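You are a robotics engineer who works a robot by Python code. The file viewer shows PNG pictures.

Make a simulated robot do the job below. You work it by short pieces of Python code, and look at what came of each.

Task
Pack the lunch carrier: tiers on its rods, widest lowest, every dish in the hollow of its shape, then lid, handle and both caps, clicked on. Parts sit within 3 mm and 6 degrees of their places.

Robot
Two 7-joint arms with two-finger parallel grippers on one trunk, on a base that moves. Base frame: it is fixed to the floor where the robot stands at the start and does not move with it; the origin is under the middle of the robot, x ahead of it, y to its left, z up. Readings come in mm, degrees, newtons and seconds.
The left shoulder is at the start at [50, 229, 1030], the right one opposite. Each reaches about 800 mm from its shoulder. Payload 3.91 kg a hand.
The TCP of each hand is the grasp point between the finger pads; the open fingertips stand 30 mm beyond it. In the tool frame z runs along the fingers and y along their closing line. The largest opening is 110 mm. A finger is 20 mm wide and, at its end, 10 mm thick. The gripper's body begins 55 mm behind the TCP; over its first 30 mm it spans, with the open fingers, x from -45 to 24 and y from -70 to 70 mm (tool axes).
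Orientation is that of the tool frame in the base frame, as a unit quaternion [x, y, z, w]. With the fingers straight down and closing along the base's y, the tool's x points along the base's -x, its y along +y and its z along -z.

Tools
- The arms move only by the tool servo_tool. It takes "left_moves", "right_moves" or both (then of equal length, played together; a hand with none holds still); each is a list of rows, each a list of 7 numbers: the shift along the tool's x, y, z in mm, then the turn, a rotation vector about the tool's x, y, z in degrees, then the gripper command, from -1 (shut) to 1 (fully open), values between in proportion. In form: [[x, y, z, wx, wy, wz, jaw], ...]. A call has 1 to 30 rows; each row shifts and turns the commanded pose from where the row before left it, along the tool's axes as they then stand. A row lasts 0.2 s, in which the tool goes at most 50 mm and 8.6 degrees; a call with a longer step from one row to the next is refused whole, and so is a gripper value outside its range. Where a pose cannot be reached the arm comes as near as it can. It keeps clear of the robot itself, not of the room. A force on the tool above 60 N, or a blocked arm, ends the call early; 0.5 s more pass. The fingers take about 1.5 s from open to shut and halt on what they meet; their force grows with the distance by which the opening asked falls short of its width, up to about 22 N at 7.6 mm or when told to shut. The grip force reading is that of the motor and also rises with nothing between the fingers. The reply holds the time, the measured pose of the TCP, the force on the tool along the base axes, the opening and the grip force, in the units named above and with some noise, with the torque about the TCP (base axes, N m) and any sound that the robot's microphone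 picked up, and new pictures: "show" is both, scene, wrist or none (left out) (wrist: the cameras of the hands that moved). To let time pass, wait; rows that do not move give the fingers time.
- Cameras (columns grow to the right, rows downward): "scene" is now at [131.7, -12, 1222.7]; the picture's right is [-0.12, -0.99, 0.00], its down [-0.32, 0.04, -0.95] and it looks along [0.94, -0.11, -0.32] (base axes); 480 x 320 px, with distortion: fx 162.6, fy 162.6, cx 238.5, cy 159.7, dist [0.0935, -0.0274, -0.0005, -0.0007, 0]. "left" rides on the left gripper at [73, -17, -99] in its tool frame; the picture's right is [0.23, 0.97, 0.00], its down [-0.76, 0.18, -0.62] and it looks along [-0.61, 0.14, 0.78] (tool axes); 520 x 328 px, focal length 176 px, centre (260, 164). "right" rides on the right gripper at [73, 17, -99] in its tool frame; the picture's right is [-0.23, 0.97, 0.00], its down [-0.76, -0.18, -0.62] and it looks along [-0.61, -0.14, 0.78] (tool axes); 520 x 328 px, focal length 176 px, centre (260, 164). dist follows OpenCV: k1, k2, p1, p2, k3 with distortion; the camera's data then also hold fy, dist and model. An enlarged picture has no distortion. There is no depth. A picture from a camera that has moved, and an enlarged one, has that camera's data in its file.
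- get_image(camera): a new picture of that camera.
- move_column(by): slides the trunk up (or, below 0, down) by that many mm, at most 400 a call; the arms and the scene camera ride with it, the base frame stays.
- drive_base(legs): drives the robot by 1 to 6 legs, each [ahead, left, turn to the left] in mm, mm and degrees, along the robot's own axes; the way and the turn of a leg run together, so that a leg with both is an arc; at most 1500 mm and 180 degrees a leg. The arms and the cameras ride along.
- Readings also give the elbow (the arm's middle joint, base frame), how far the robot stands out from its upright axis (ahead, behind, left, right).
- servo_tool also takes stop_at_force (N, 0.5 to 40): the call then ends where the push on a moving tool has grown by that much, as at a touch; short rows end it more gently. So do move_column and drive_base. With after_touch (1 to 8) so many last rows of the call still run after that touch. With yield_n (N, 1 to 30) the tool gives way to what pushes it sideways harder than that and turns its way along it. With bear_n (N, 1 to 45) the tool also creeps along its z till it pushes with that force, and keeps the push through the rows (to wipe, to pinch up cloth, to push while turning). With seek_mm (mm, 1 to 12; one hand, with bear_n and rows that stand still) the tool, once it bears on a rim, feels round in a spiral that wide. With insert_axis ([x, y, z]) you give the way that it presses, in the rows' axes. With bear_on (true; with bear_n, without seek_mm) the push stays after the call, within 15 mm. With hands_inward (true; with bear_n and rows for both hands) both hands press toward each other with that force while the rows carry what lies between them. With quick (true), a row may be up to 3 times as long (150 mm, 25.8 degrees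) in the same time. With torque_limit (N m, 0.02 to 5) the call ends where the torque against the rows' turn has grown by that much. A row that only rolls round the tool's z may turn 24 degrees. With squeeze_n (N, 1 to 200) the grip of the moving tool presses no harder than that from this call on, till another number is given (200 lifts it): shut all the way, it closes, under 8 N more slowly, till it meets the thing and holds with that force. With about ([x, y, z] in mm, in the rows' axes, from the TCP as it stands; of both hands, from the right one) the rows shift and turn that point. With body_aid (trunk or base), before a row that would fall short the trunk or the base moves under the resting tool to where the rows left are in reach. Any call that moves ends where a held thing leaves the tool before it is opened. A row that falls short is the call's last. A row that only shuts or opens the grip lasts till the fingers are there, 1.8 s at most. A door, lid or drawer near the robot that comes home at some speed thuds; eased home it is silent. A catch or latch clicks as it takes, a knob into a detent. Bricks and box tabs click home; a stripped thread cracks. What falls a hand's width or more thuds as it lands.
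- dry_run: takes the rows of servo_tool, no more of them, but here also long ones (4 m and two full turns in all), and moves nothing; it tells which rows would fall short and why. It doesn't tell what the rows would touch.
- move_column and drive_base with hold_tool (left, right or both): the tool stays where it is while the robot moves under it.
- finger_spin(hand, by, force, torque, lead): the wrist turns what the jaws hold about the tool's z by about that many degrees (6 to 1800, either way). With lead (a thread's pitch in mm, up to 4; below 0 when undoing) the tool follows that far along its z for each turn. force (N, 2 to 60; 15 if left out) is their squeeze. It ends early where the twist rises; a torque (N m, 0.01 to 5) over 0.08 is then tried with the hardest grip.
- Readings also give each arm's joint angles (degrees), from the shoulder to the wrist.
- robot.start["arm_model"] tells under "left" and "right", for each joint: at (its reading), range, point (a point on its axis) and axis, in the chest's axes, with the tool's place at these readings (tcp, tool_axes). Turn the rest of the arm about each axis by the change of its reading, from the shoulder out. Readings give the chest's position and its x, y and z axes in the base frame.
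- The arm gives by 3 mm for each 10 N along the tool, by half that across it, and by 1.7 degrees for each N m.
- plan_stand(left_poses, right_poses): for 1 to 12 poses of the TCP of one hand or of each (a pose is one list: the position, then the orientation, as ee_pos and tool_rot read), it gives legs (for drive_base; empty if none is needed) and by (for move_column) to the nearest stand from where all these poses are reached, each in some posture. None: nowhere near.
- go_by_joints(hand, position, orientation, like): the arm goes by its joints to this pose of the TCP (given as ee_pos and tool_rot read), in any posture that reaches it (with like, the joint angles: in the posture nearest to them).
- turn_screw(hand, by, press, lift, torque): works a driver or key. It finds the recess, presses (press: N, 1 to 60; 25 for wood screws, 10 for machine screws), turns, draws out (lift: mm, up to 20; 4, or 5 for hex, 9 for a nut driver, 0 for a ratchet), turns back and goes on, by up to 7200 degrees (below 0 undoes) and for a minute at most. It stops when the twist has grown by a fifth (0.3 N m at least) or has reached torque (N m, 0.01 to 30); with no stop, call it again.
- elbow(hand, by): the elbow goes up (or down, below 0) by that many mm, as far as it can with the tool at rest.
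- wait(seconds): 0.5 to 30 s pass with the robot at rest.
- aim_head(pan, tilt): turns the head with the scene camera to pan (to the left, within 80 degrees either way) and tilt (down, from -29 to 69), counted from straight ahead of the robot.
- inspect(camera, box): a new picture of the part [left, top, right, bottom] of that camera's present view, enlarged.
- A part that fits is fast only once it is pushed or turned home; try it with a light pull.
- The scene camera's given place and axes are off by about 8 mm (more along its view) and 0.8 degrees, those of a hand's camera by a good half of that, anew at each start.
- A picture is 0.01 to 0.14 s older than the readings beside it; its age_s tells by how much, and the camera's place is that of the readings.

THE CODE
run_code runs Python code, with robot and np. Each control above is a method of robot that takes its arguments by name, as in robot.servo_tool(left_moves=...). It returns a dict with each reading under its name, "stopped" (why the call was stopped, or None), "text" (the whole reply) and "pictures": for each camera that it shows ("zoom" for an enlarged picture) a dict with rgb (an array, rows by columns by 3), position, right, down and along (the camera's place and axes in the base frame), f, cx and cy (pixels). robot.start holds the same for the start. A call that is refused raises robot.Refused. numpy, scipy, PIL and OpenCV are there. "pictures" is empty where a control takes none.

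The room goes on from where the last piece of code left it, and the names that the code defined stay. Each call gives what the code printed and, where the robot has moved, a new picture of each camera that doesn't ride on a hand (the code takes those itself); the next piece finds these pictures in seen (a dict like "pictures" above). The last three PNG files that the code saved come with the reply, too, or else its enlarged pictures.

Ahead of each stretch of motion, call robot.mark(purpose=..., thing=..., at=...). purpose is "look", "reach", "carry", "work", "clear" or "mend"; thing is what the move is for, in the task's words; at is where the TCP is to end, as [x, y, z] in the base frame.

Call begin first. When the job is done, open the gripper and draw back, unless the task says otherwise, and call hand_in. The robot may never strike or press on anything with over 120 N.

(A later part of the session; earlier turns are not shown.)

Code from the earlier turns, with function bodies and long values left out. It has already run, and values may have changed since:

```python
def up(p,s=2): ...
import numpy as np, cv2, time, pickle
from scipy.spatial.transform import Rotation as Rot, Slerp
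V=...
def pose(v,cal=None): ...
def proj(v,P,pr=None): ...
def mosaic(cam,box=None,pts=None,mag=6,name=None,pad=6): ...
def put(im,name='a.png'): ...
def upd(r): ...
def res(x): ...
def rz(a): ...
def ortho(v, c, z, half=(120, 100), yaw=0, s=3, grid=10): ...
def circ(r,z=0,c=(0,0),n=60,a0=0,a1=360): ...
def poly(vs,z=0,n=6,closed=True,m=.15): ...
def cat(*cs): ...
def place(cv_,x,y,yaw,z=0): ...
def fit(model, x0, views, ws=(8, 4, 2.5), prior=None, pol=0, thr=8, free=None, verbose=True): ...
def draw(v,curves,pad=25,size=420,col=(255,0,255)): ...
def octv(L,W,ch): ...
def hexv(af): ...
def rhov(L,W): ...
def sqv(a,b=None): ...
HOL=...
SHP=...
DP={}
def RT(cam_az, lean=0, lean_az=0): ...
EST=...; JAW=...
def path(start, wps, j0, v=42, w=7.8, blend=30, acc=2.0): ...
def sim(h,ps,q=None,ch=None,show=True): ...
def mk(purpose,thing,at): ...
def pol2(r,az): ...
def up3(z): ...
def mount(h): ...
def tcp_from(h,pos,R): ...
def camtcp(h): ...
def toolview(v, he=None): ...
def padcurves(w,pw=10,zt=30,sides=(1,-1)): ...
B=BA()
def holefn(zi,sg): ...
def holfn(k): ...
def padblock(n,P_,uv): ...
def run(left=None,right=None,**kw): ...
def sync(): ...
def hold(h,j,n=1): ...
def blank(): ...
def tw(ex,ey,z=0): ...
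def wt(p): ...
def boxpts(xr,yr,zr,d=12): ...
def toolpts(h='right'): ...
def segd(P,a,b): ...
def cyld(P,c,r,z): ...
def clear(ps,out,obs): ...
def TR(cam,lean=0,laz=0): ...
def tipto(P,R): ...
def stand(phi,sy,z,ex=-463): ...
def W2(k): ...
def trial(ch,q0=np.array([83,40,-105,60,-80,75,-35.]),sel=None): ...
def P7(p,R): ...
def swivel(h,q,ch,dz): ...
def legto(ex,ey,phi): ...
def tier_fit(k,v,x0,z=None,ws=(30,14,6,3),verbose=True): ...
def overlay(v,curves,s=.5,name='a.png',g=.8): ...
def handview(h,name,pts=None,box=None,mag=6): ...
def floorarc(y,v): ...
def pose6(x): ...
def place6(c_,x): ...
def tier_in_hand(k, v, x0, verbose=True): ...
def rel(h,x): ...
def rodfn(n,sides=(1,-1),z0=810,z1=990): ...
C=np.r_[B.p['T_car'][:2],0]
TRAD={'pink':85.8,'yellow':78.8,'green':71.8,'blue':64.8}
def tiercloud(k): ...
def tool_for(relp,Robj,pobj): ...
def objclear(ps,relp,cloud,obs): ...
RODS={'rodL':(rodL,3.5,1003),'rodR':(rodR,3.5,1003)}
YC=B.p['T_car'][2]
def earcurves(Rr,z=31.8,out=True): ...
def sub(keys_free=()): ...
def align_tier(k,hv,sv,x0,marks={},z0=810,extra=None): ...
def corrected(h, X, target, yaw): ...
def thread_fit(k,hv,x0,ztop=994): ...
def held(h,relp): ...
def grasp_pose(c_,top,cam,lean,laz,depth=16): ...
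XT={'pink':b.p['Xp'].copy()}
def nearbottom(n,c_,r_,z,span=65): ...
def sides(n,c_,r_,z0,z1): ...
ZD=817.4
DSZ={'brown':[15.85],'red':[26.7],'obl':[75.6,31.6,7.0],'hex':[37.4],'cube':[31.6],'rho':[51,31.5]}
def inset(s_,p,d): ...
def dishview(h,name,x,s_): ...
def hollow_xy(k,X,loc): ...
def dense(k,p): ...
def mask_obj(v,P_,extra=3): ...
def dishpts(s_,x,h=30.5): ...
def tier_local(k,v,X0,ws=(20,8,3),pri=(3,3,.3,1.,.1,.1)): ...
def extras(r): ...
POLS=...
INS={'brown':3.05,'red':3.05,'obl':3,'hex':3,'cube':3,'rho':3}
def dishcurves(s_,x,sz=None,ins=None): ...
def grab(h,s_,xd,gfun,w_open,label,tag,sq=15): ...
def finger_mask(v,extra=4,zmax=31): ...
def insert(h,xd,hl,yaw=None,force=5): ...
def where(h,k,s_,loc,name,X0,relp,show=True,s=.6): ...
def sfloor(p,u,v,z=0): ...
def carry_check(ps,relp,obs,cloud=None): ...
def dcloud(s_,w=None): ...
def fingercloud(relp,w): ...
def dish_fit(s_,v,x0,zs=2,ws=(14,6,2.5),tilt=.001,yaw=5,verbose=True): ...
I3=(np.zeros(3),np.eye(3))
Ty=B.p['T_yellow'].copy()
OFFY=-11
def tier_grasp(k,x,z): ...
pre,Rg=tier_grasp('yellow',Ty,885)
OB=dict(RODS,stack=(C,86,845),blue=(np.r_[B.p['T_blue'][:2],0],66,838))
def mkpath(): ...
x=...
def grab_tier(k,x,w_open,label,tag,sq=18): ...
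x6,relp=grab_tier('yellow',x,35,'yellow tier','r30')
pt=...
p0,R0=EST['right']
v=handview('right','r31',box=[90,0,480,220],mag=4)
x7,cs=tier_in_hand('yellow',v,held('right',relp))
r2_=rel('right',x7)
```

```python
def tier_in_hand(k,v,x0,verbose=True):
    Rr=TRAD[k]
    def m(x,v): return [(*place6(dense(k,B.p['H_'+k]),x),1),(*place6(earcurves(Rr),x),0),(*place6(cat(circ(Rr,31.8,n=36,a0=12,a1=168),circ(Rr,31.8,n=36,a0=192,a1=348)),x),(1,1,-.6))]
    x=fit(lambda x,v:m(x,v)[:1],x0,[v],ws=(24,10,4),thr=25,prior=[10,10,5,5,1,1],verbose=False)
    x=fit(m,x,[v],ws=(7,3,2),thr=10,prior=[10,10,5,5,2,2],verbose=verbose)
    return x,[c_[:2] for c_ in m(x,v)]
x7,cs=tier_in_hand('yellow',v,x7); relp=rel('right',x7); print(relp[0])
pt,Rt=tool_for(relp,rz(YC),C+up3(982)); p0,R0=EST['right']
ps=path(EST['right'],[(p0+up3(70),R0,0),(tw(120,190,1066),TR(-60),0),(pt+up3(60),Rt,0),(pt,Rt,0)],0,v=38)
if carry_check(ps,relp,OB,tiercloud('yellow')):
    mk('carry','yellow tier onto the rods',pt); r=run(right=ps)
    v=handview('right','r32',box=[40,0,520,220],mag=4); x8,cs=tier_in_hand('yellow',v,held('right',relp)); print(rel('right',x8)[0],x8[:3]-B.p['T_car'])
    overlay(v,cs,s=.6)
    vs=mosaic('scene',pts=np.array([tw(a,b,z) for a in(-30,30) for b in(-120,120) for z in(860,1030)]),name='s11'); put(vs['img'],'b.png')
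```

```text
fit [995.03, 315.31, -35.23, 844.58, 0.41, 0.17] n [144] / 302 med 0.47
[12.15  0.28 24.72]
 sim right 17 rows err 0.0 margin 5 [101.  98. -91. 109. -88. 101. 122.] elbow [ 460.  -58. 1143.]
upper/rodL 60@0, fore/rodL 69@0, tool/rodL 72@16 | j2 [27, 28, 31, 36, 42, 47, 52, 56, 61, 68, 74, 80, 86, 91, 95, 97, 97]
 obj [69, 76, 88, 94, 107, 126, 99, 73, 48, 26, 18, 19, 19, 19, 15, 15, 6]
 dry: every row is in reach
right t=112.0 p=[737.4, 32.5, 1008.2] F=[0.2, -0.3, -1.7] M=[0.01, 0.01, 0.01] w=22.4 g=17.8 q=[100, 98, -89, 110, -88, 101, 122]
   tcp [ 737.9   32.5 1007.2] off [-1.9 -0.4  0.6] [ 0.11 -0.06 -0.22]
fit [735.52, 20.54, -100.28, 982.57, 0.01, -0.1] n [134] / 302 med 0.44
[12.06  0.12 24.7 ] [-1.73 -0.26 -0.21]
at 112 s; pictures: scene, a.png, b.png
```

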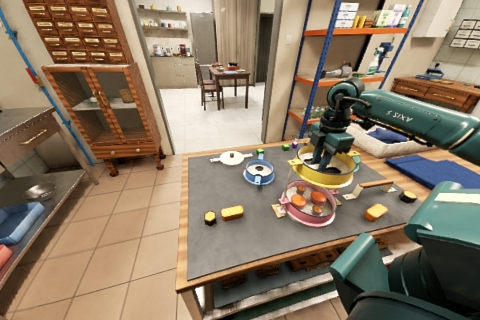

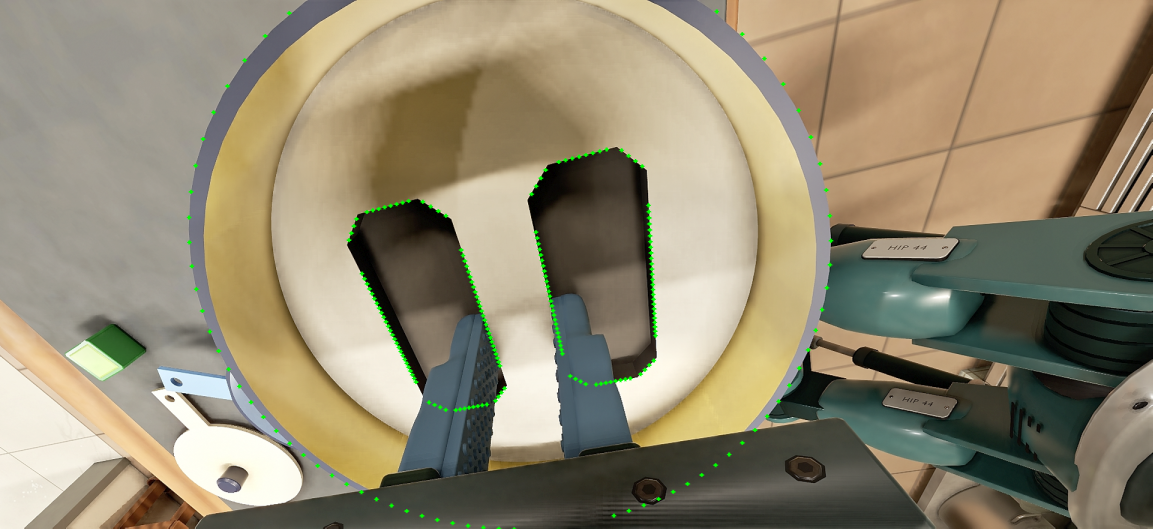

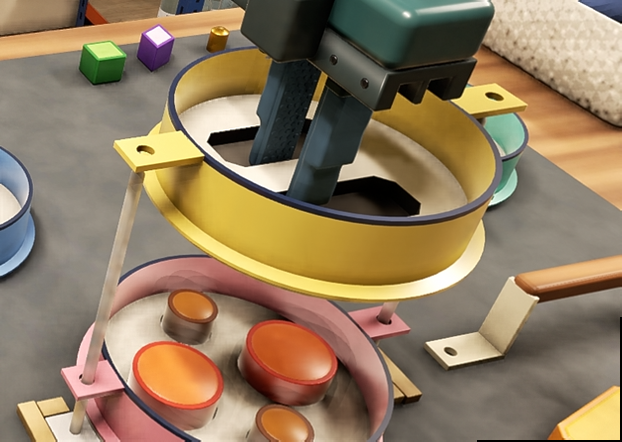

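```python
def ex_(b):
    b.edge('s11',['T_car','half','rr'],rodfn('s11',(-1,),z0=795,z1=850),thr=10,name='rod2')
    b.edge('s11',['X'],lambda X:place6(earcurves(TRAD['yellow']),X),thr=15,name='ear2')
X,adjh=align_tier('yellow','r32','s11',x8,{('r32','bh2'):(177/.6,381/.6),('r32','lh2'):(166/.6,397/.6),('s11','hh1'):(450,352)},z0=850,extra=ex_)
put(np.hstack([draw(V['s11'],place6(cat(earcurves(78.8)[:1]+(0,) if 0 else circ(4.3,31.8,(s*104.1,0),16),(np.array([[s*104.1,0,z] for z in np.arange(-30,25,3.)]),np.zeros((19,3)))),X),size=450) for s in(1,-1)]+[draw(V['s11'],rodfn('s11',z0=795)(B.p['T_car'],B.p['half'],B.p['rr']),size=450)]))
```

```text
X [735.72, 20.8, -100.23, 983.21, -0.08, 0.28] +- [0.35, 0.42, 0.08, 0.57, 0.09, 0.17]
v_r32 [0.11, 0.37, 0.36, 0.0, -0.0, 0.0] +- [0.37, 0.44, 0.57, 0.04, 0.04, 0.04]
v_s11 [0.71, -0.43, 0.13, -0.01, -0.01, 0.02] +- [0.69, 0.55, 0.74, 0.05, 0.05, 0.05]
{'r32:hol': (52, 0.19), 's11:hol': (41, 0.17), 's11:ear': (30, 0.19), 's11:rod': (36, 0.11), 's11:rod2': (24, 0.68), 's11:ear2': (57, 0.16)}
offset to rods [-1.53 -0.01 -0.16]
at 112 s; pictures: a.png
```

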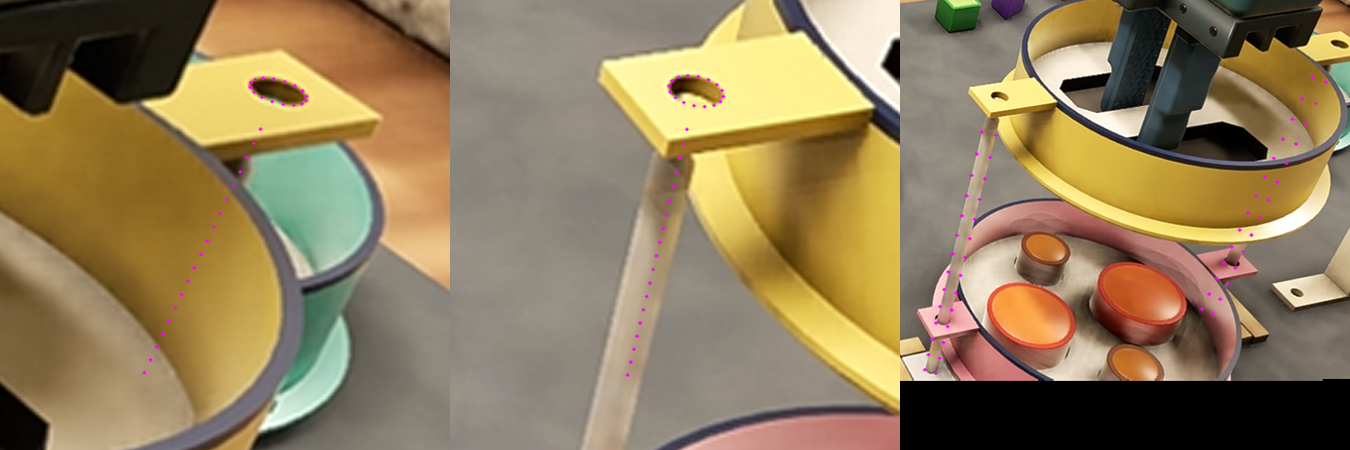

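```python
pt,Rt=corrected('right',X,C+up3(X[3]-2),YC)
r=run(right=[(pt,Rt,0)]+[(pt-up3(z),Rt,0) for z in(3,7,11,16,22,30,38,46,54)],stop_at_force=4)
v=handview('right','r33',box=[40,0,520,220],mag=4); x8,cs=tier_in_hand('yellow',v,held('right',relp)); print(rel('right',x8)[0],x8[:3]-B.p['T_car'])
vs=mosaic('scene',pts=np.array([tw(a,b,z) for a in(-30,30) for b in(-120,120) for z in(860,1050)]),name='s12'); put(vs['img'],'b.png')
def ex_(b): b.edge('s12',['X'],lambda X:place6(earcurves(TRAD['yellow']),X),thr=15,name='ear2')
X,adjh=align_tier('yellow','r33','s12',x8,{},z0=850,extra=ex_)
```

```text
right t=114.9 p=[740.5, 33.7, 950.3] F=[-0.4, -0.2, -2.1] M=[0.04, 0.0, 0.01] w=22.4 g=17.2 q=[94, 99, -95, 110, -91, 90, 122]
   tcp [742.   33.4 950.2] off [ 2.7  0.9 -1. ] [-0.09 -0.14  0.13]
fit [739.77, 21.49, -100.03, 925.56, 0.01, -0.98] n [125] / 302 med 0.29
[12.04  0.2  24.69] [2.52 0.68 0.04]
X [737.98, 20.73, -99.92, 925.7, -0.09, -0.18] +- [0.49, 0.68, 0.08, 0.92, 0.12, 0.18]
v_r33 [-1.93, -0.6, -0.11, -0.0, 0.01, 0.0] +- [0.5, 0.67, 0.92, 0.04, 0.04, 0.04]
v_s12 [0.58, -0.15, 0.11, 0.0, -0.02, 0.0] +- [0.68, 0.58, 0.92, 0.05, 0.05, 0.05]
{'r33:hol': (52, 0.18), 's12:hol': (48, 0.14), 's12:ear': (24, 0.07), 's12:rod': (39, 0.2), 's12:ear2': (47, 0.1)}
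offset to rods [ 0.72 -0.08  0.15]
at 115 s; pictures: scene, b.png
```

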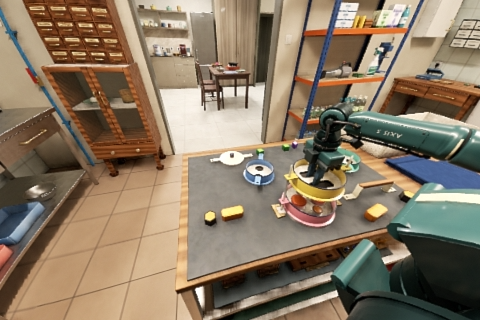

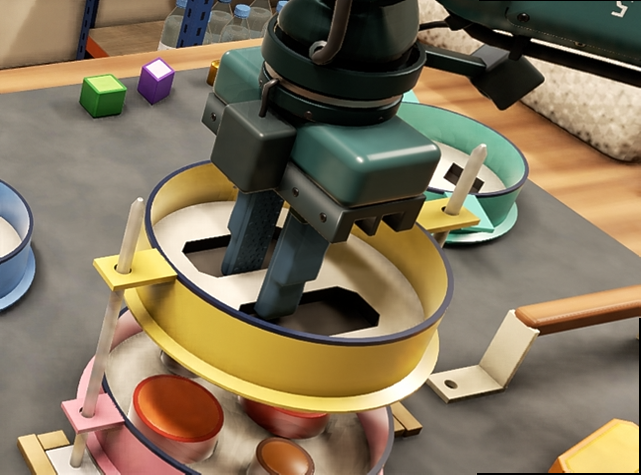

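```python
pt,Rt=corrected('right',np.r_[X[:4],0,0],C+up3(X[3]),YC)
D=X[3]-856.7
zs=list(np.linspace(5,D-10,6))+[D-6,D-3,D-1,D+1,D+3,D+5]
r=run(right=[(pt-up3(z),Rt,0) for z in zs],stop_at_force=5)
v=handview('right','r34',box=[40,0,520,220],mag=4); x8,cs=tier_in_hand('yellow',v,held('right',relp)); print(rel('right',x8)[0],x8[:3]-B.p['T_car'])
vs=mosaic('scene',pts=np.array([tw(a,b,z) for a in(-70,30) for b in(-120,120) for z in(810,1010)]),name='s13'); put(up({'rgb':vs['img']},1.6),'b.png')
def ex_(b): b.edge('s13',['X'],lambda X:place6(earcurves(TRAD['yellow']),X),thr=15,name='ear2')
X,adjh=align_tier('yellow','r34','s13',x8,{},z0=895,extra=ex_)
```

```text
STOPPED: stopped in row 12 (right hand): the force on the tool changed by as much as was asked; the comm
right t=119.0 p=[739.4, 33.0, 883.5] F=[-0.3, -0.1, -1.5] M=[0.07, 0.02, 0.0] w=22.4 g=16.8 q=[87, 97, -101, 109, -94, 77, 122]
   tcp [739.9  32.5 880.6] off [-1.4 -1.   4.4] [-0.01  0.15  0.09]
fit [737.6, 20.59, -100.09, 856.14, -0.58, -1.09] n [125] / 302 med 0.32
[11.99  0.2  24.54] [ 0.35 -0.22 -0.02]
X [737.27, 20.81, -99.97, 856.89, -0.75, -0.43] +- [0.46, 0.66, 0.08, 0.94, 0.13, 0.19]
v_r34 [-0.46, 0.37, 0.52, 0.0, 0.0, 0.0] +- [0.47, 0.66, 0.94, 0.04, 0.04, 0.04]
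v_s13 [0.52, -0.21, -0.54, 0.01, -0.01, -0.0] +- [0.68, 0.53, 0.94, 0.05, 0.05, 0.05]
{'r34:hol': (52, 0.23), 's13:hol': (49, 0.21), 's13:ear': (25, 0.19), 's13:rod': (45, 0.12), 's13:ear2': (51, 0.14)}
offset to rods [0.01 0.01 0.1 ]
at 119 s; pictures: scene, b.png
```

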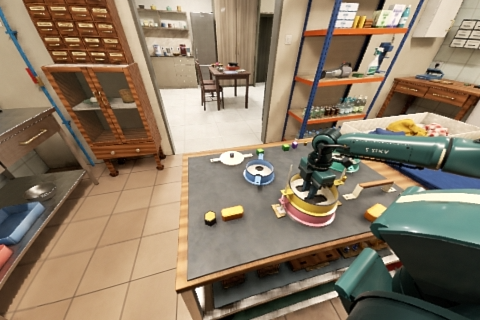

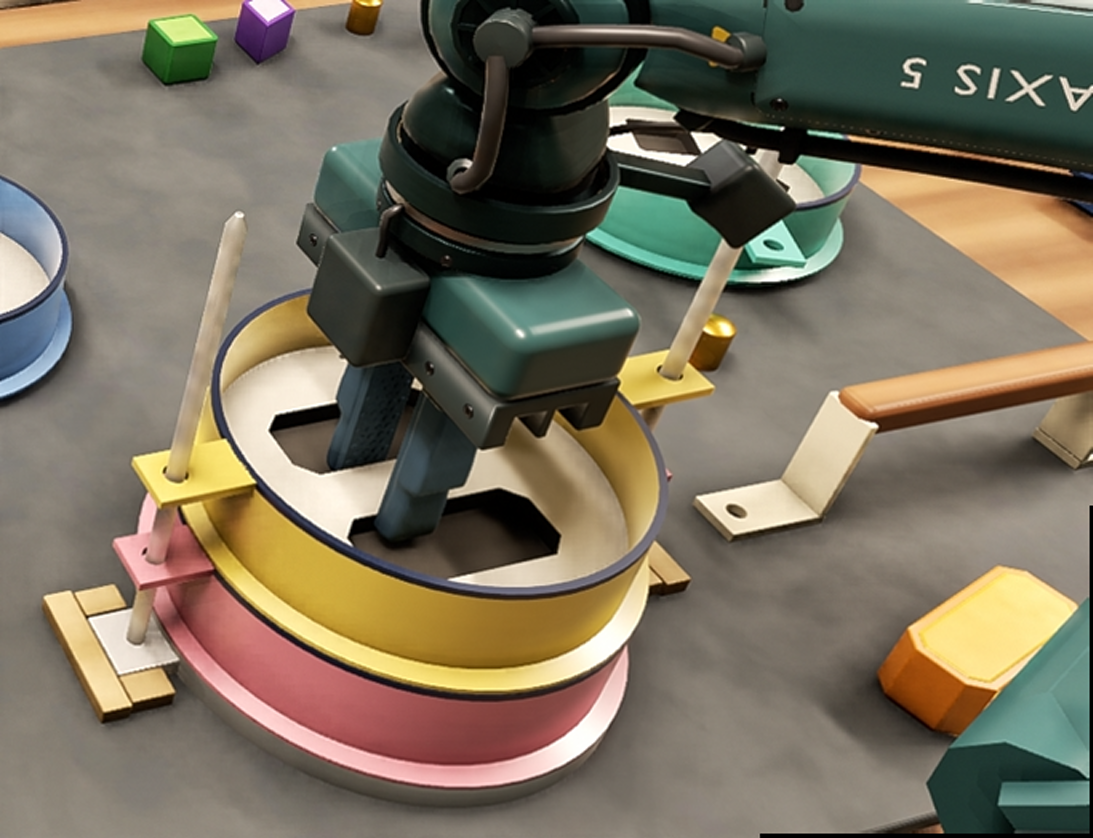

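```python
OB=dict(RODS,stack=(C,87,889),handle=(tw(-1,-215),15,855))
DP['oblR'][2]=-85.0
az=DP['oblR'][2]
g,Rg=grasp_pose(DP['oblR'],ZD,az,0,0,16); pre=g+up3(38)
def mkpath():
    p0,R0=EST['right']
    return path(EST['right'],[(p0+up3(85),R0,40),(tw(-90,-50,975),TR(-85),47),(pre+up3(65),Rg,47),(pre,Rg,47)],36)
if carry_check(mkpath()+[(g,Rg,47)],I3,OB,fingercloud(I3,47)):
    mk('clear','yellow tier',EST['right'][0]); r=run(right=hold('right',35))
    mk('reach','oblong dish',g); r=run(right=mkpath())
    xd=np.r_[DP['oblR'][:3],ZD,0,0]; v=dishview('right','r35',xd,'obl'); finger_mask(v,2,50)
    xo=fit(lambda x,v:place(SHP['obl'](x[3:]),*x[:3],ZD-.7),[*xd[:3],76,32,7],[v],ws=(14,5,2),pol=(-1,0,1),thr=6)
    xi=fit(lambda x,v:place(SHP['obl'](x[3:]),*x[:3],ZD),[*xo[:3],*inset('obl',xo[3:],3)],[v],ws=(6,2),pol=(0,-1,0),thr=4)
    overlay(v,[place(SHP['obl'](xo[3:]),*xo[:3],ZD-.7),place(SHP['obl'](xi[3:]),*xi[:3],ZD)],s=1)
```

```text
sim right 13 rows err 0.0 margin 20 [  97.  117. -115.   86.  -92.   71.   65.] elbow [ 354.  -50. 1120.]
tool/rodR 8@0, tool/handle 31@12, tool/rodL 43@0 | j2 [97, 98, 100, 107, 114, 120, 121, 122, 121, 120, 119, 119, 117]
 obj [-24, 10, 42, 50, 54, 52, 45, 54, 70, 47, 34, 34, 34]
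 dry: every row is in reach
right t=119.6 p=[739.3, 34.1, 882.4] F=[-0.9, -0.6, -0.4] M=[0.01, 0.01, 0.01] w=34.9 g=0.0 q=[87, 97, -101, 109, -94, 77, 122]
   tcp [741.2  32.4 883. ] off [ 1.3 -0.1  2.4] [ 0.03 -0.03 -0.08]
right t=122.5 p=[611.1, -165.0, 868.4] F=[-0.9, 0.1, -0.2] M=[0.0, 0.0, -0.01] w=47.6 g=0.1 q=[97, 120, -109, 89, -94, 77, 65]
   tcp [ 611.3 -167.3  867.9] off [-2.4 -1.7 -1.5] [-0.18 -0.03 -0.02]
fit [614.51, -165.11, -85.44, 75.46, 32.28, 5.82] n [36] / 40 med 0.06
fit [614.35, -164.28, -85.39, 65.15, 25.45, 0.97] n [28] / 40 med 0.09
at 122 s; pictures: scene, a.png
```

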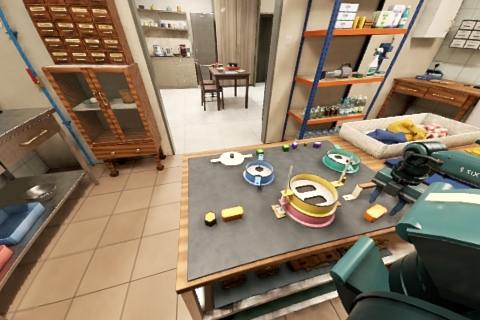

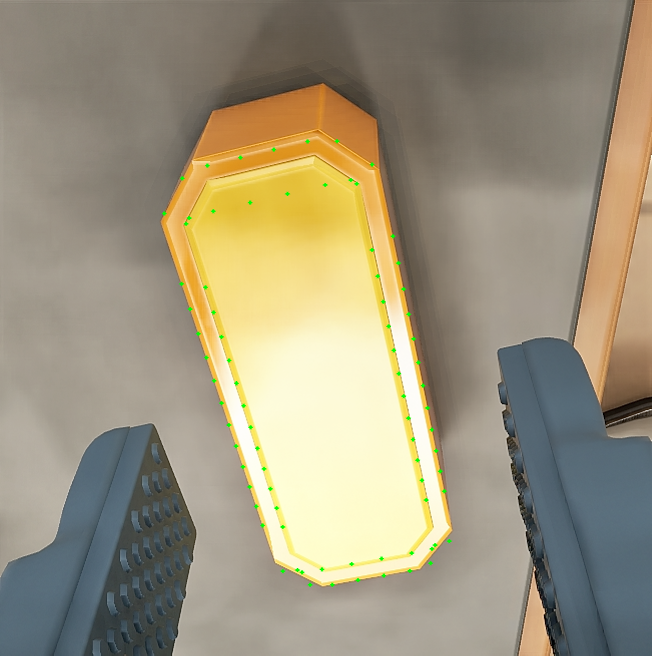

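```python
put(ortho(v,xo,ZD,(45,22),xo[2],14,grid=5))
xi=fit(lambda x,v:place(poly(octv(*x[3:]),n=[8,4,20,4]),*x[:3],ZD),[*(xo[:2]+pol2(.4,xo[2])[:2]),xo[2],70,26,5.2],[v],ws=(5,3,2),pol=0,thr=8)
```

```text
fit [614.48, -165.92, -85.38, 69.91, 26.08, 5.31] n [72] / 72 med 0.05
at 122 s; pictures: a.png
```

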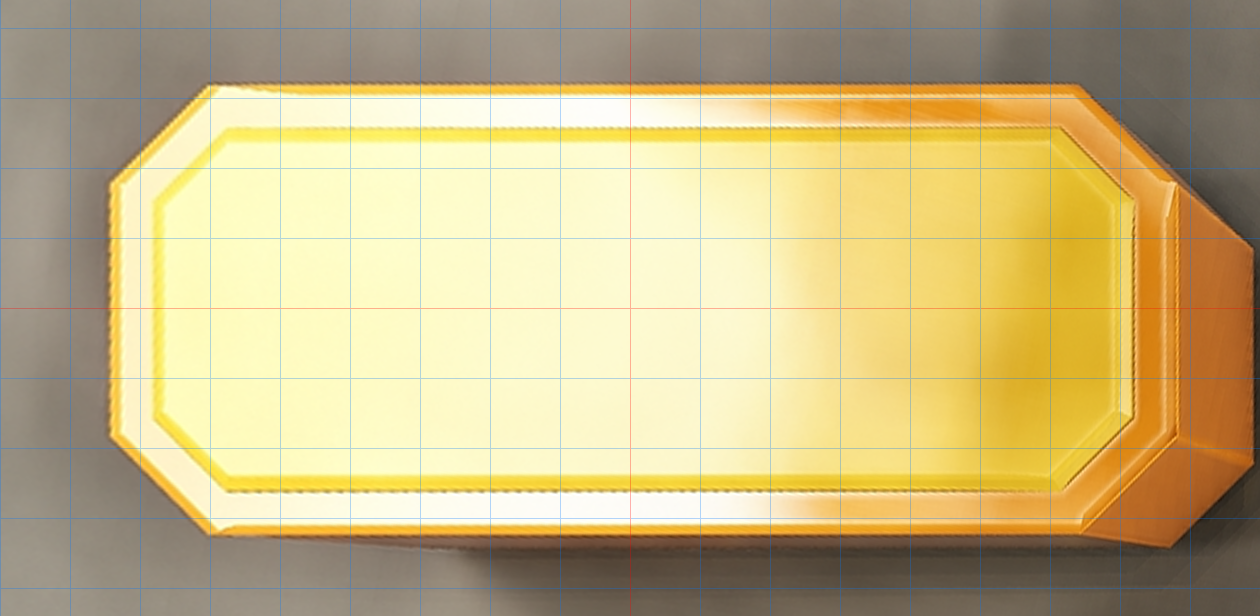

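```python
DSZ['obl']=[76,32.05,7.05]; INS['obl']=3.0; POLS['obl']=((-1,0,1),0)
SHP['obl']=lambda p:poly(octv(*p),n=[8,4,20,4]); SHP['hex']=lambda p:poly(hexv(p[0]),n=9,m=.12); SHP['cube']=lambda p:poly(sqv(p[0]),n=12,m=.17); SHP['rho']=lambda p:poly(rhov(*p),n=12,m=.12)
def search(v,curves,x0,rad=5,step=.35,yaws=(0,),cap=25):
    im=cv2.GaussianBlur(v['img'].astype(np.float32),(0,0),1.3); gx=cv2.Sobel(im,cv2.CV_32F,1,0,ksize=3)/4; gy=cv2.Sobel(im,cv2.CV_32F,0,1,ksize=3)/4
    if 'mask' in v: gx[v['mask']]=0; gy[v['mask']]=0
    best=(-1,None); ds=np.arange(-rad,rad+1e-6,step); D=np.array([(a,b_,0) for a in ds for b_ in ds])
    for dy_ in yaws:
        x=np.array(x0,float); x[2]+=dy_; sc=0
        for P_,T_,pl in curves(x):
            uv=proj(v,P_); t=proj(v,P_+.2*T_)-uv; t/=np.linalg.norm(t,axis=1,keepdims=True); n=np.c_[-t[:,1],t[:,0]]
            n*=np.where(((proj(v,P_+.2*np.cross(T_,[0,0,1.]))-uv)*n).sum(1)<0,-1,1)[:,None]
            q=proj(v,(P_[None]+D[:,None]).reshape(-1,3)).reshape(len(D),-1,2).astype(np.float32)
            g=cv2.remap(gx,q[...,0],q[...,1],cv2.INTER_LINEAR)*n[None,:,0,None]+cv2.remap(gy,q[...,0],q[...,1],cv2.INTER_LINEAR)*n[None,:,1,None]
            m=np.maximum(g@(np.array(pl,float)/np.linalg.norm(pl)),0) if np.ndim(pl)>0 else (np.maximum(pl*g.sum(2)/1.73,0) if pl else np.linalg.norm(g,axis=2))
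            sc=sc+np.sqrt(np.minimum(m,cap)).sum(1)
        i=np.argmax(sc)
        if sc[i]>best[0]: x[:2]+=D[i,:2]; best=(sc[i],x)
    return best[1]
def dish_fit(s_,v,x0,zs=2,ws=None,tilt=.001,yaw=5,verbose=True,rad=5):
    p,R=tcp_from(v['cam'],v['pos'],v['R']); finger_mask(v,2,(R.T@(np.array(x0)[[0,1,3]]-p))[2]); rnd=s_ in('red','brown')
    x=search(v,lambda x:dishcurves(s_,x),x0,rad,yaws=(0,) if rnd else (-3,-1.5,0,1.5,3))
    x=fit(lambda x,v:dishcurves(s_,x),x,[v],ws=(5,3,2.5),thr=5,prior=[5,5,.001 if rnd else yaw,zs,tilt,tilt],verbose=verbose)
    finger_mask(v); return x
xd=dish_fit('obl',v,xd)
xd3,relp=grab('right','obl',xd,lambda x:grasp_pose(x,x[3],x[2],0,0,16.5),45,'oblong dish','r36')
```

```text
fit [614.46, -166.28, -85.4, 817.89, -0.0, -0.0] n [144] / 144 med 0.24
right t=123.7 p=[614.6, -164.9, 832.0] F=[-0.7, -0.2, -0.6] M=[0.03, 0.02, -0.01] w=45.0 g=0.0 q=[98, 117, -116, 86, -92, 70, 65]
   tcp [ 615.  -164.8  831.8] off [0.6 1.4 0.4] [ 0.31 -0.27  0.03]
fit [614.86, -165.01, -85.27, 818.07, 0.0, -0.0] n [144] / 144 med 0.24
in hand frame [ 0.24  0.25 13.68]
right t=124.6 p=[614.6, -164.8, 832.0] F=[0.4, 0.4, 0.0] M=[0.0, 0.0, 0.01] w=31.5 g=14.3 q=[98, 117, -116, 86, -92, 70, 65]
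   tcp [ 615.  -164.8  831.8] off [ 0. -0.  0.] [-0.   -0.01 -0.01]
fit [615.24, -165.12, -85.37, 818.09, 0.0, -0.0] n [118] / 144 med 0.17
in hand frame [ 0.38 -0.1  13.67]
at 125 s; pictures: scene, a.png
```

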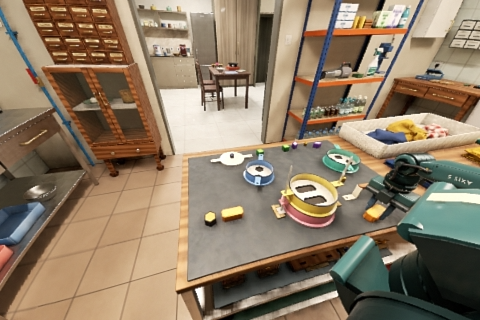

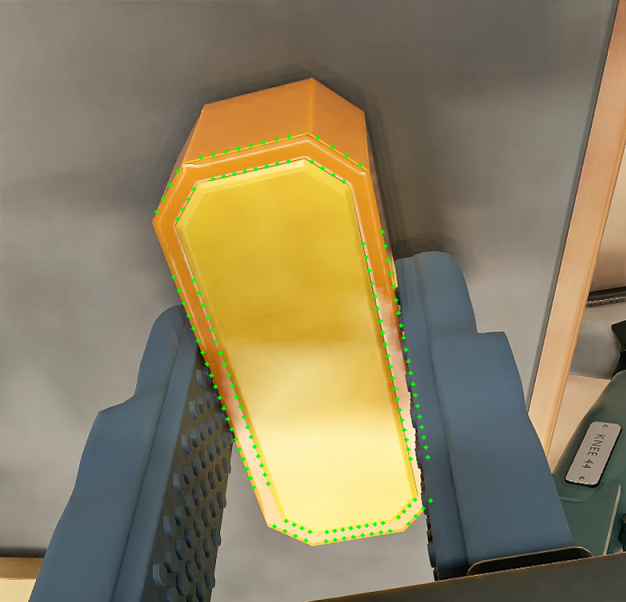

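```python
def head_tier(k,name,z,z0=None,show=False):
    vs=mosaic('scene',pts=np.array([tw(a,b,zz) for a in(-80,80) for b in(-120,120) for zz in(z-20,1005)]),name=name)
    b=sub(); b.add('Xp',[*C[:2],YC,z,0,0],sig=[1,1,.5,3,2,2]); b.edge(name,['Xp'],lambda X:place6(dense(k,B.p['H_'+k]),X),pol=1,thr=25,name='hol'); b.edge(name,['Xp'],lambda X:place6(earcurves(TRAD[k]),X),name='ear')
    b.edge(name,['T_car','half','rr'],rodfn(name,z0=z+36),thr=10,name='rod')
    for w_ in(6,3): b.refresh(w_); b.solve(3)
    b.show(['Xp']); V[name]['adj']=b.p['v_'+name]
    if show: put(up({'rgb':vs['img']},1.5),'b.png')
    return b.p['Xp'].copy()
Xy=head_tier('yellow','s14',856.7); Xy[4:]=0; XT['yellow']=Xy
hp=hollow_xy('yellow',Xy,(0,-28)); pt,Rt=tool_for(relp,rz(Xy[2]),hp+up3(35)); p0,R0=EST['right']
ps=path(EST['right'],[(p0+up3(135),R0,0),(tw(-80,-25,985),Rt,0),(pt+up3(60),Rt,0),(pt,Rt,0)],0)
if carry_check(ps,relp,OB,np.vstack([dcloud('obl'),fingercloud(relp,32)])):
    mk('carry','oblong dish into its hollow',pt-up3(15)); r=run(right=ps)
    v,xd,Xl,hl=where('right','yellow','obl',(0,-28),'r37',Xy,relp,s=.7)
```

```text
Xp [737.01, 21.36, -99.94, 856.77, 0.07, 0.06] +- [0.45, 0.64, 0.13, 1.34, 0.15, 0.17]
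 sim right 12 rows err 0.0 margin 19 [  90.  104. -100.  114.  -94.   80.  120.] elbow [ 424.  -59. 1146.]
tool/rodR 30@5, tool/handle 47@0, tool/rodL 55@10 | j2 [118, 119, 120, 120, 121, 121, 119, 117, 111, 105, 104, 104]
 obj [40, 40, 56, 78, 68, 50, 46, 50, 43, 20, -13, -28]
 dry: every row is in reach
right t=127.5 p=[710.3, 26.6, 907.4] F=[-0.1, 0.5, -0.4] M=[0.02, -0.02, 0.02] w=31.5 g=14.3 q=[87, 104, -98, 114, -93, 80, 120]
   tcp [709.5  25.8 904.2] off [ 0.2 -0.7 -1.2] [0.11 0.11 0.16]
fit [736.55, 20.54, -99.93, 856.68, 0.0, -0.01] n [80] / 168 med 0.12
dish-hollow [ 0.6   0.16 33.88] tilt [0.11 0.11] yaw 0.14410696989307326
at 127 s; pictures: scene, a.png
```

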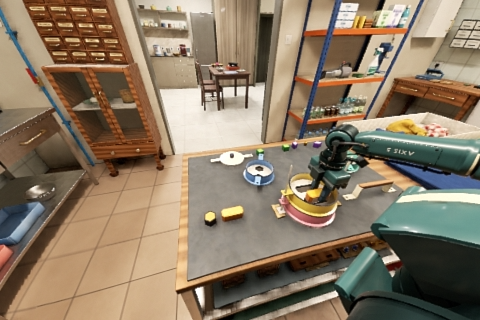

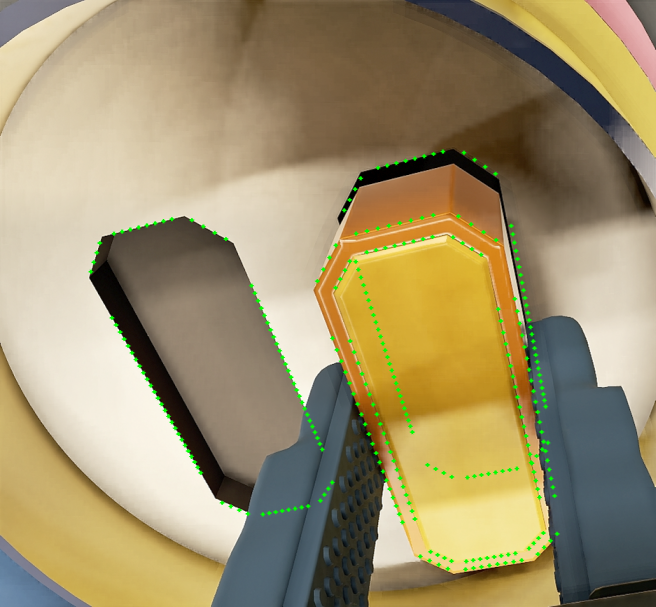

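```python
r=insert('right',xd,hl,Xl[2])
v,xd,Xl,hl=where('right','yellow','obl',(0,-28),'r38',Xy,relp,s=.6)
```

```text
right t=129.5 p=[710.3, 28.4, 890.0] F=[-0.9, 0.0, 4.0] M=[0.12, -0.02, 0.04] w=31.5 g=14.5 q=[86, 104, -99, 114, -94, 78, 121]
   tcp [708.7  27.  889.8] off [-0.2  1.3  2.5] [ 0.    0.07 -0.23]
fit [735.34, 21.03, -100.15, 858.22, 0.0, -0.0] n [54] / 168 med 0.06
dish-hollow [ 1.01  0.66 17.94] tilt [0.   0.07] yaw -0.010215906773964889
at 130 s; pictures: scene, a.png
```

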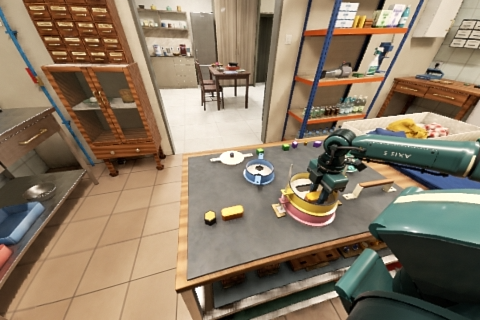

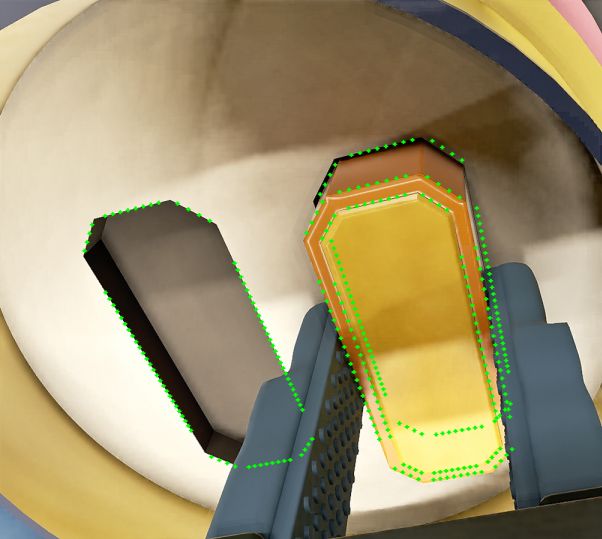

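```python
az=DP['oblL'][2]
g,Rg=grasp_pose(DP['oblL'],ZD,az,0,0,16); pre=g+up3(38)
def mkpath():
    p0,R0=EST['right']
    return path(EST['right'],[(p0+up3(85),R0,42),(tw(-72,100,985),TR(-15),47),(tw(0,262,935),TR(70),47),(pre,Rg,47)],40)
if carry_check(mkpath()+[(g,Rg,47)],I3,OB,fingercloud(I3,47)):
    mk('clear','oblong dish',EST['right'][0]); r=run(right=hold('right',40))
    mk('reach','second oblong dish',g); r=run(right=mkpath())
    xd=np.r_[DP['oblL'][:3],ZD,0,0]; v=dishview('right','r39',xd,'obl'); xd=dish_fit('obl',v,xd)
    overlay(v,dishcurves('obl',xd),s=.7)
```

```text
sim right 28 rows err 0.0 margin 13 [  78.   55.  -97.  105. -101.   75.  -17.] elbow [ 657.   49. 1100.]
tool/rodL 16@17, fore/rodL 22@27, tool/rodR 32@0 | j2 [104, 105, 105, 104, 104, 104, 103, 103, 102, 101, 100, 99, 97, 94, 90, 87, 84, 80, 77, 74, 70, 67, 64, 61, 59, 56, 55, 54]
 obj [-15, 21, 51, 57, 57, 44, 34, 30, 26, 27, 36, 49, 56, 51, 41, 30, 32, 42, 52, 67, 84, 104, 124, 142, 157, 166, 167, 167]
 dry: every row is in reach
right t=130.5 p=[710.3, 28.4, 890.1] F=[0.3, -0.8, 0.9] M=[-0.02, 0.0, -0.01] w=40.4 g=0.1 q=[86, 104, -99, 114, -94, 78, 121]
   tcp [708.7  27.1 889.9] off [0.  0.1 0. ] [-0.08  0.12 -0.03]
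right t=136.3 p=[804.2, 299.3, 867.4] F=[-0.2, -0.3, -0.2] M=[0.05, -0.01, 0.02] w=46.5 g=0.0 q=[81, 56, -96, 108, -99, 79, -17]
   tcp [804.1 297.8 865.7] off [-1.9 -0.2 -3.7] [-0.35 -0.03  0.1 ]
fit [806.59, 296.82, 80.15, 817.17, 0.0, 0.0] n [135] / 144 med 0.46
at 136 s; pictures: scene, a.png
```

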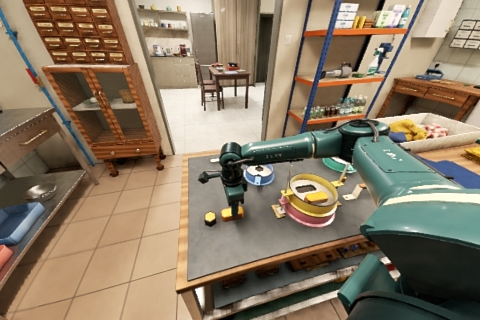

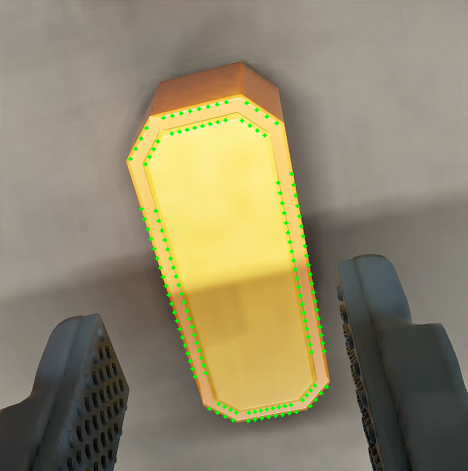

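```python
xd3,relp=grab('right','obl',xd,lambda x:grasp_pose(x,x[3],x[2],0,0,16.5),45,'second oblong dish','r40')
if xd3 is not None: put(ortho(V['r40b'],xd3,xd3[3],(45,22),xd3[2],12,grid=5),'b.png')
```

```text
right t=137.7 p=[809.1, 297.9, 832.5] F=[-0.2, 0.2, -0.4] M=[0.0, 0.03, -0.01] w=45.2 g=0.0 q=[78, 54, -97, 105, -102, 75, -17]
   tcp [807.7 298.1 829.8] off [ 1.1  1.2 -0.9] [ 0.02 -0.21 -0.08]
fit [806.46, 298.06, 79.92, 816.17, 0.0, 0.0] n [144] / 144 med 0.32
in hand frame [-0.24 -1.3  13.59]
right t=138.7 p=[809.1, 297.9, 832.6] F=[0.8, -0.5, 1.3] M=[0.02, 0.05, -0.03] w=31.5 g=14.3 q=[78, 54, -97, 105, -102, 75, -17]
   tcp [807.7 298.1 829.9] off [-0.   0.   0.1] [ 0.01  0.02 -0.01]
fit [807.64, 297.95, 80.29, 816.14, 0.0, 0.0] n [117] / 144 med 0.22
in hand frame [-0.15 -0.06 13.72]
at 139 s; pictures: scene, a.png, b.png
```

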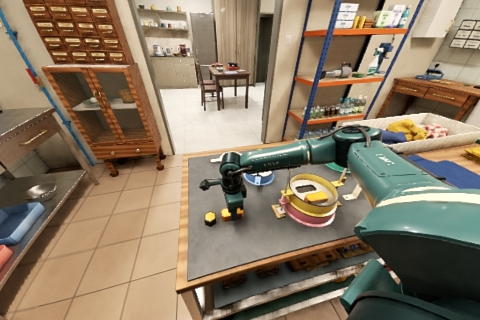

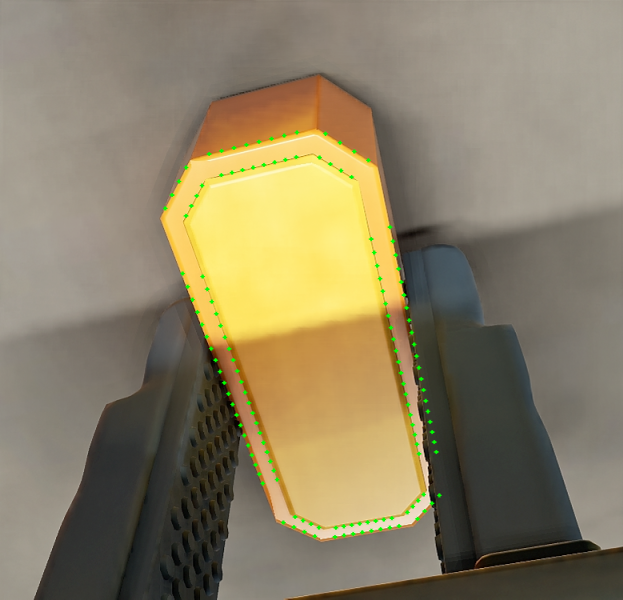

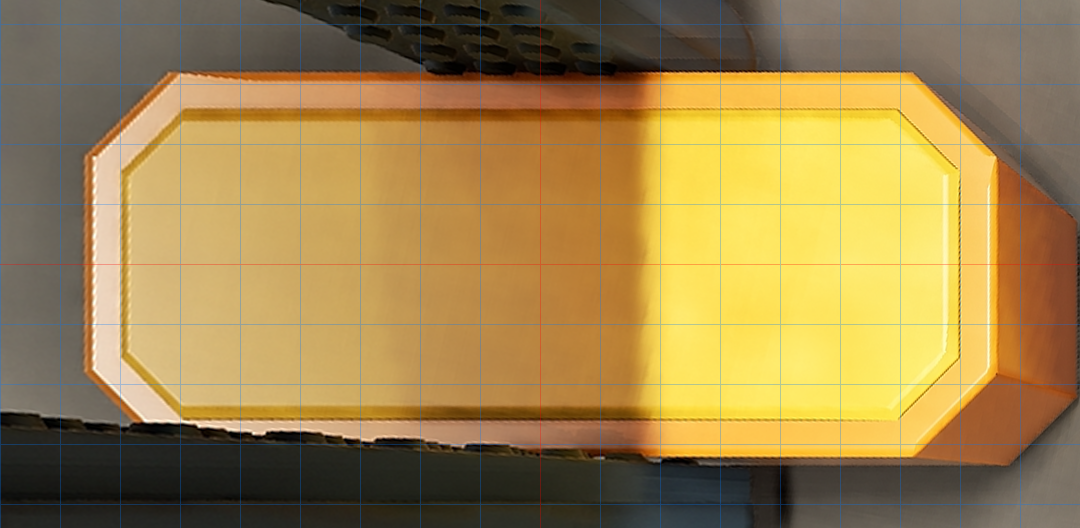

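```python
hp=hollow_xy('yellow',Xy,(0,28)); pt,Rt=tool_for(relp,rz(Xy[2]+180),hp+up3(35)); p0,R0=EST['right']
ps=path(EST['right'],[(p0+up3(135),R0,0),(tw(76,120,985),Rt,0),(tw(58,25,980),Rt,0),(pt+up3(55),Rt,0),(pt,Rt,0)],0)
if carry_check(ps,relp,OB,np.vstack([dcloud('obl'),fingercloud(relp,32)])):
    mk('carry','second oblong dish into its hollow',pt-up3(15)); r=run(right=ps)
    v,xd,Xl,hl=where('right','yellow','obl',(0,28),'r41',Xy,relp,s=.7)
```

```text
sim right 14 rows err 0.0 margin 21 [ 87.  95. -97. 102. -92.  80. -62.] elbow [ 477.  -56. 1147.]
fore/rodL 29@0, tool/rodL 30@13, tool/rodR 56@13 | j2 [54, 55, 56, 57, 61, 66, 71, 74, 79, 84, 89, 95, 95, 94]
 obj [140, 140, 140, 135, 108, 76, 54, 41, 37, 46, 42, 20, -13, -28]
 dry: every row is in reach
right t=142.0 p=[765.5, 16.8, 905.5] F=[-0.3, 0.2, -0.8] M=[0.02, -0.02, -0.03] w=31.5 g=14.4 q=[81, 94, -91, 102, -91, 80, -62]
   tcp [765.4  16.4 903.9] off [ 0.8 -0.3 -1.6] [-0.04  0.07  0.24]
fit [737.22, 21.74, -100.1, 853.74, 0.0, -0.0] n [43] / 168 med 0.17
dish-hollow [ 0.53 -0.57 36.39] tilt [-0.04  0.07] yaw -179.59510033701935
at 142 s; pictures: scene, a.png
```

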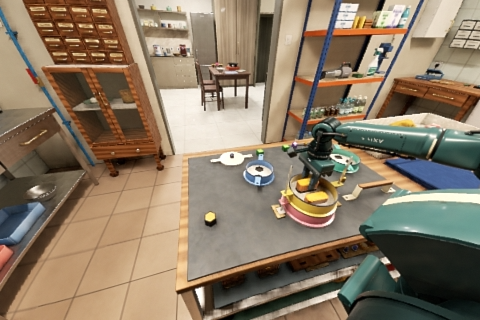

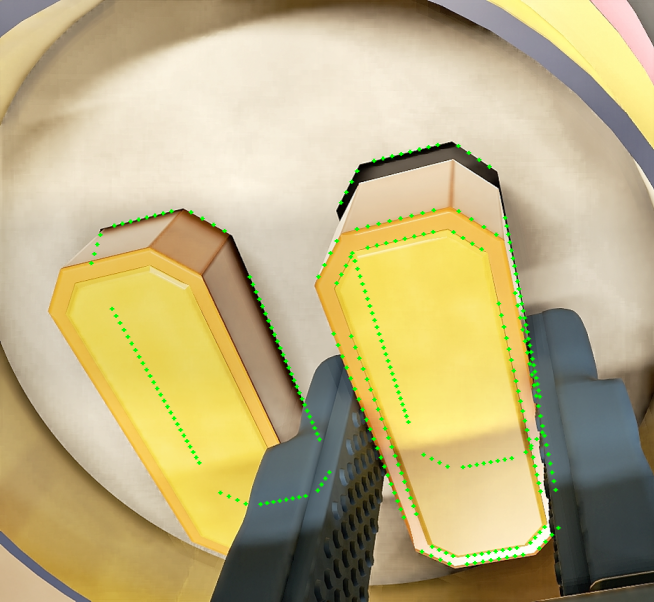

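```python
def rimpts(k,x,v,inner):
    # only where that edge of the rim's top face is a silhouette
    Rr=TRAD[k]-(2.95 if inner else 0); P_,T_=place6(circ(Rr,31.8,n=120),x); out=np.cross(T_,[0,0,1.]); f_=((pose(v)[0]-P_)*out).sum(1)
    a=np.abs((np.arange(120)*3+1.5+90)%180-90)
    return (f_>3 if inner else f_<-3)&(a>12)
def tier_local(k,v,X0,ws=(20,8,3),pri=(3,3,.3,1.5,.1,.1),seated=()):
    x=fit(lambda x,v:[(*place6(dense(k,B.p['H_'+k]),x),1)],X0,[v],ws=ws,thr=20,prior=np.array(pri)/3,verbose=False)
    so,si=rimpts(k,x,v,False),rimpts(k,x,v,True)
    def m(x,v):
        o=place6(circ(TRAD[k],31.8,n=120),x); i=place6(circ(TRAD[k]-2.95,31.8,n=120),x)
        out=[(*place6(dense(k,B.p['H_'+k]),x),1),(o[0][so],o[1][so],0)]
        if si.any(): out.append((i[0][si],i[1][si],-1))
        return out
    x2=fit(m,x,[v],ws=(10,4,2.5),thr=15,prior=np.array(pri)/3); print('   hollows only',np.round(x,2)); return x2
v=handview('right','r41',box=[90,0,470,225]); mask_obj(v,dishpts('obl',xd))
Xl=tier_local('yellow',v,Xy); hl=hollow_xy('yellow',Xl,(0,28)); print(xd[[0,1,3]]-hl,xd[2]-Xl[2])
xs=dish_fit('obl',v,np.r_[hollow_xy('yellow',Xl,(0,-28))[:2],Xl[2],Xl[3]+20,0,0]); print(xs[[0,1,3]]-hollow_xy('yellow',Xl,(0,-28)))
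overlay(v,[place6(dense('yellow',B.p['H_yellow']),Xl),place6(circ(78.8,31.8,n=120),Xl),place6(circ(75.85,31.8,n=120),Xl)]+dishcurves('obl',xs),s=.55)
```

```text
fit [737.36, 21.85, -100.22, 854.43, 0.0, 0.23] n [90] / 271 med 0.25
   hollows only [ 737.23   21.73 -100.12  853.74    0.     -0.  ]
[ 0.41 -0.62 35.81] 180.52492878078124
fit [709.28, 26.88, -100.3, 874.75, -0.0, 0.0] n [91] / 144 med 0.41
[-0.52  0.05 20.21]
at 142 s; pictures: a.png
```

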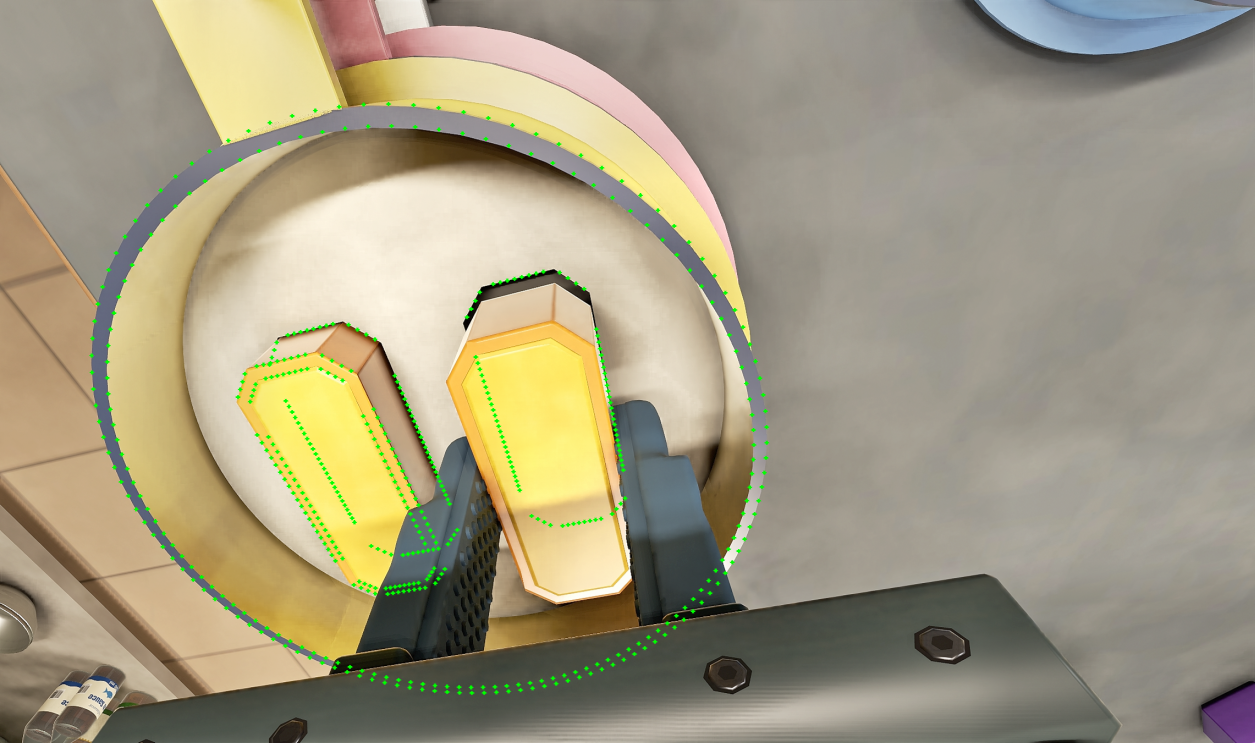

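```python
r=insert('right',xd,hl,Xl[2]+180,force=4)
v,xd,Xl,hl=where('right','yellow','obl',(0,28),'r42',Xy,relp,s=.6)
xs=dish_fit('obl',v,xd); print(xs[[0,1,3]]-hl)
```

```text
right t=144.1 p=[765.4, 17.2, 888.3] F=[-0.7, 0.2, 2.5] M=[0.0, 0.02, -0.01] w=31.5 g=14.7 q=[79, 94, -92, 101, -92, 77, -61]
   tcp [765.8  17.9 889.4] off [0.9 0.9 4.4] [-0.01  0.05 -0.28]
fit [737.63, 22.63, -100.07, 855.01, 0.0, -0.0] n [34] / 271 med 0.19
   hollows only [738.09  22.85 -99.93 855.86   0.    -0.  ]
dish-hollow [ 0.59  0.   20.67] tilt [-0.02  0.05] yaw 179.5666153640732
fit [765.72, 17.57, 79.52, 875.54, -0.01, 0.05] n [117] / 144 med 0.35
[ 0.52 -0.16 20.52]
at 144 s; pictures: scene, a.png
```

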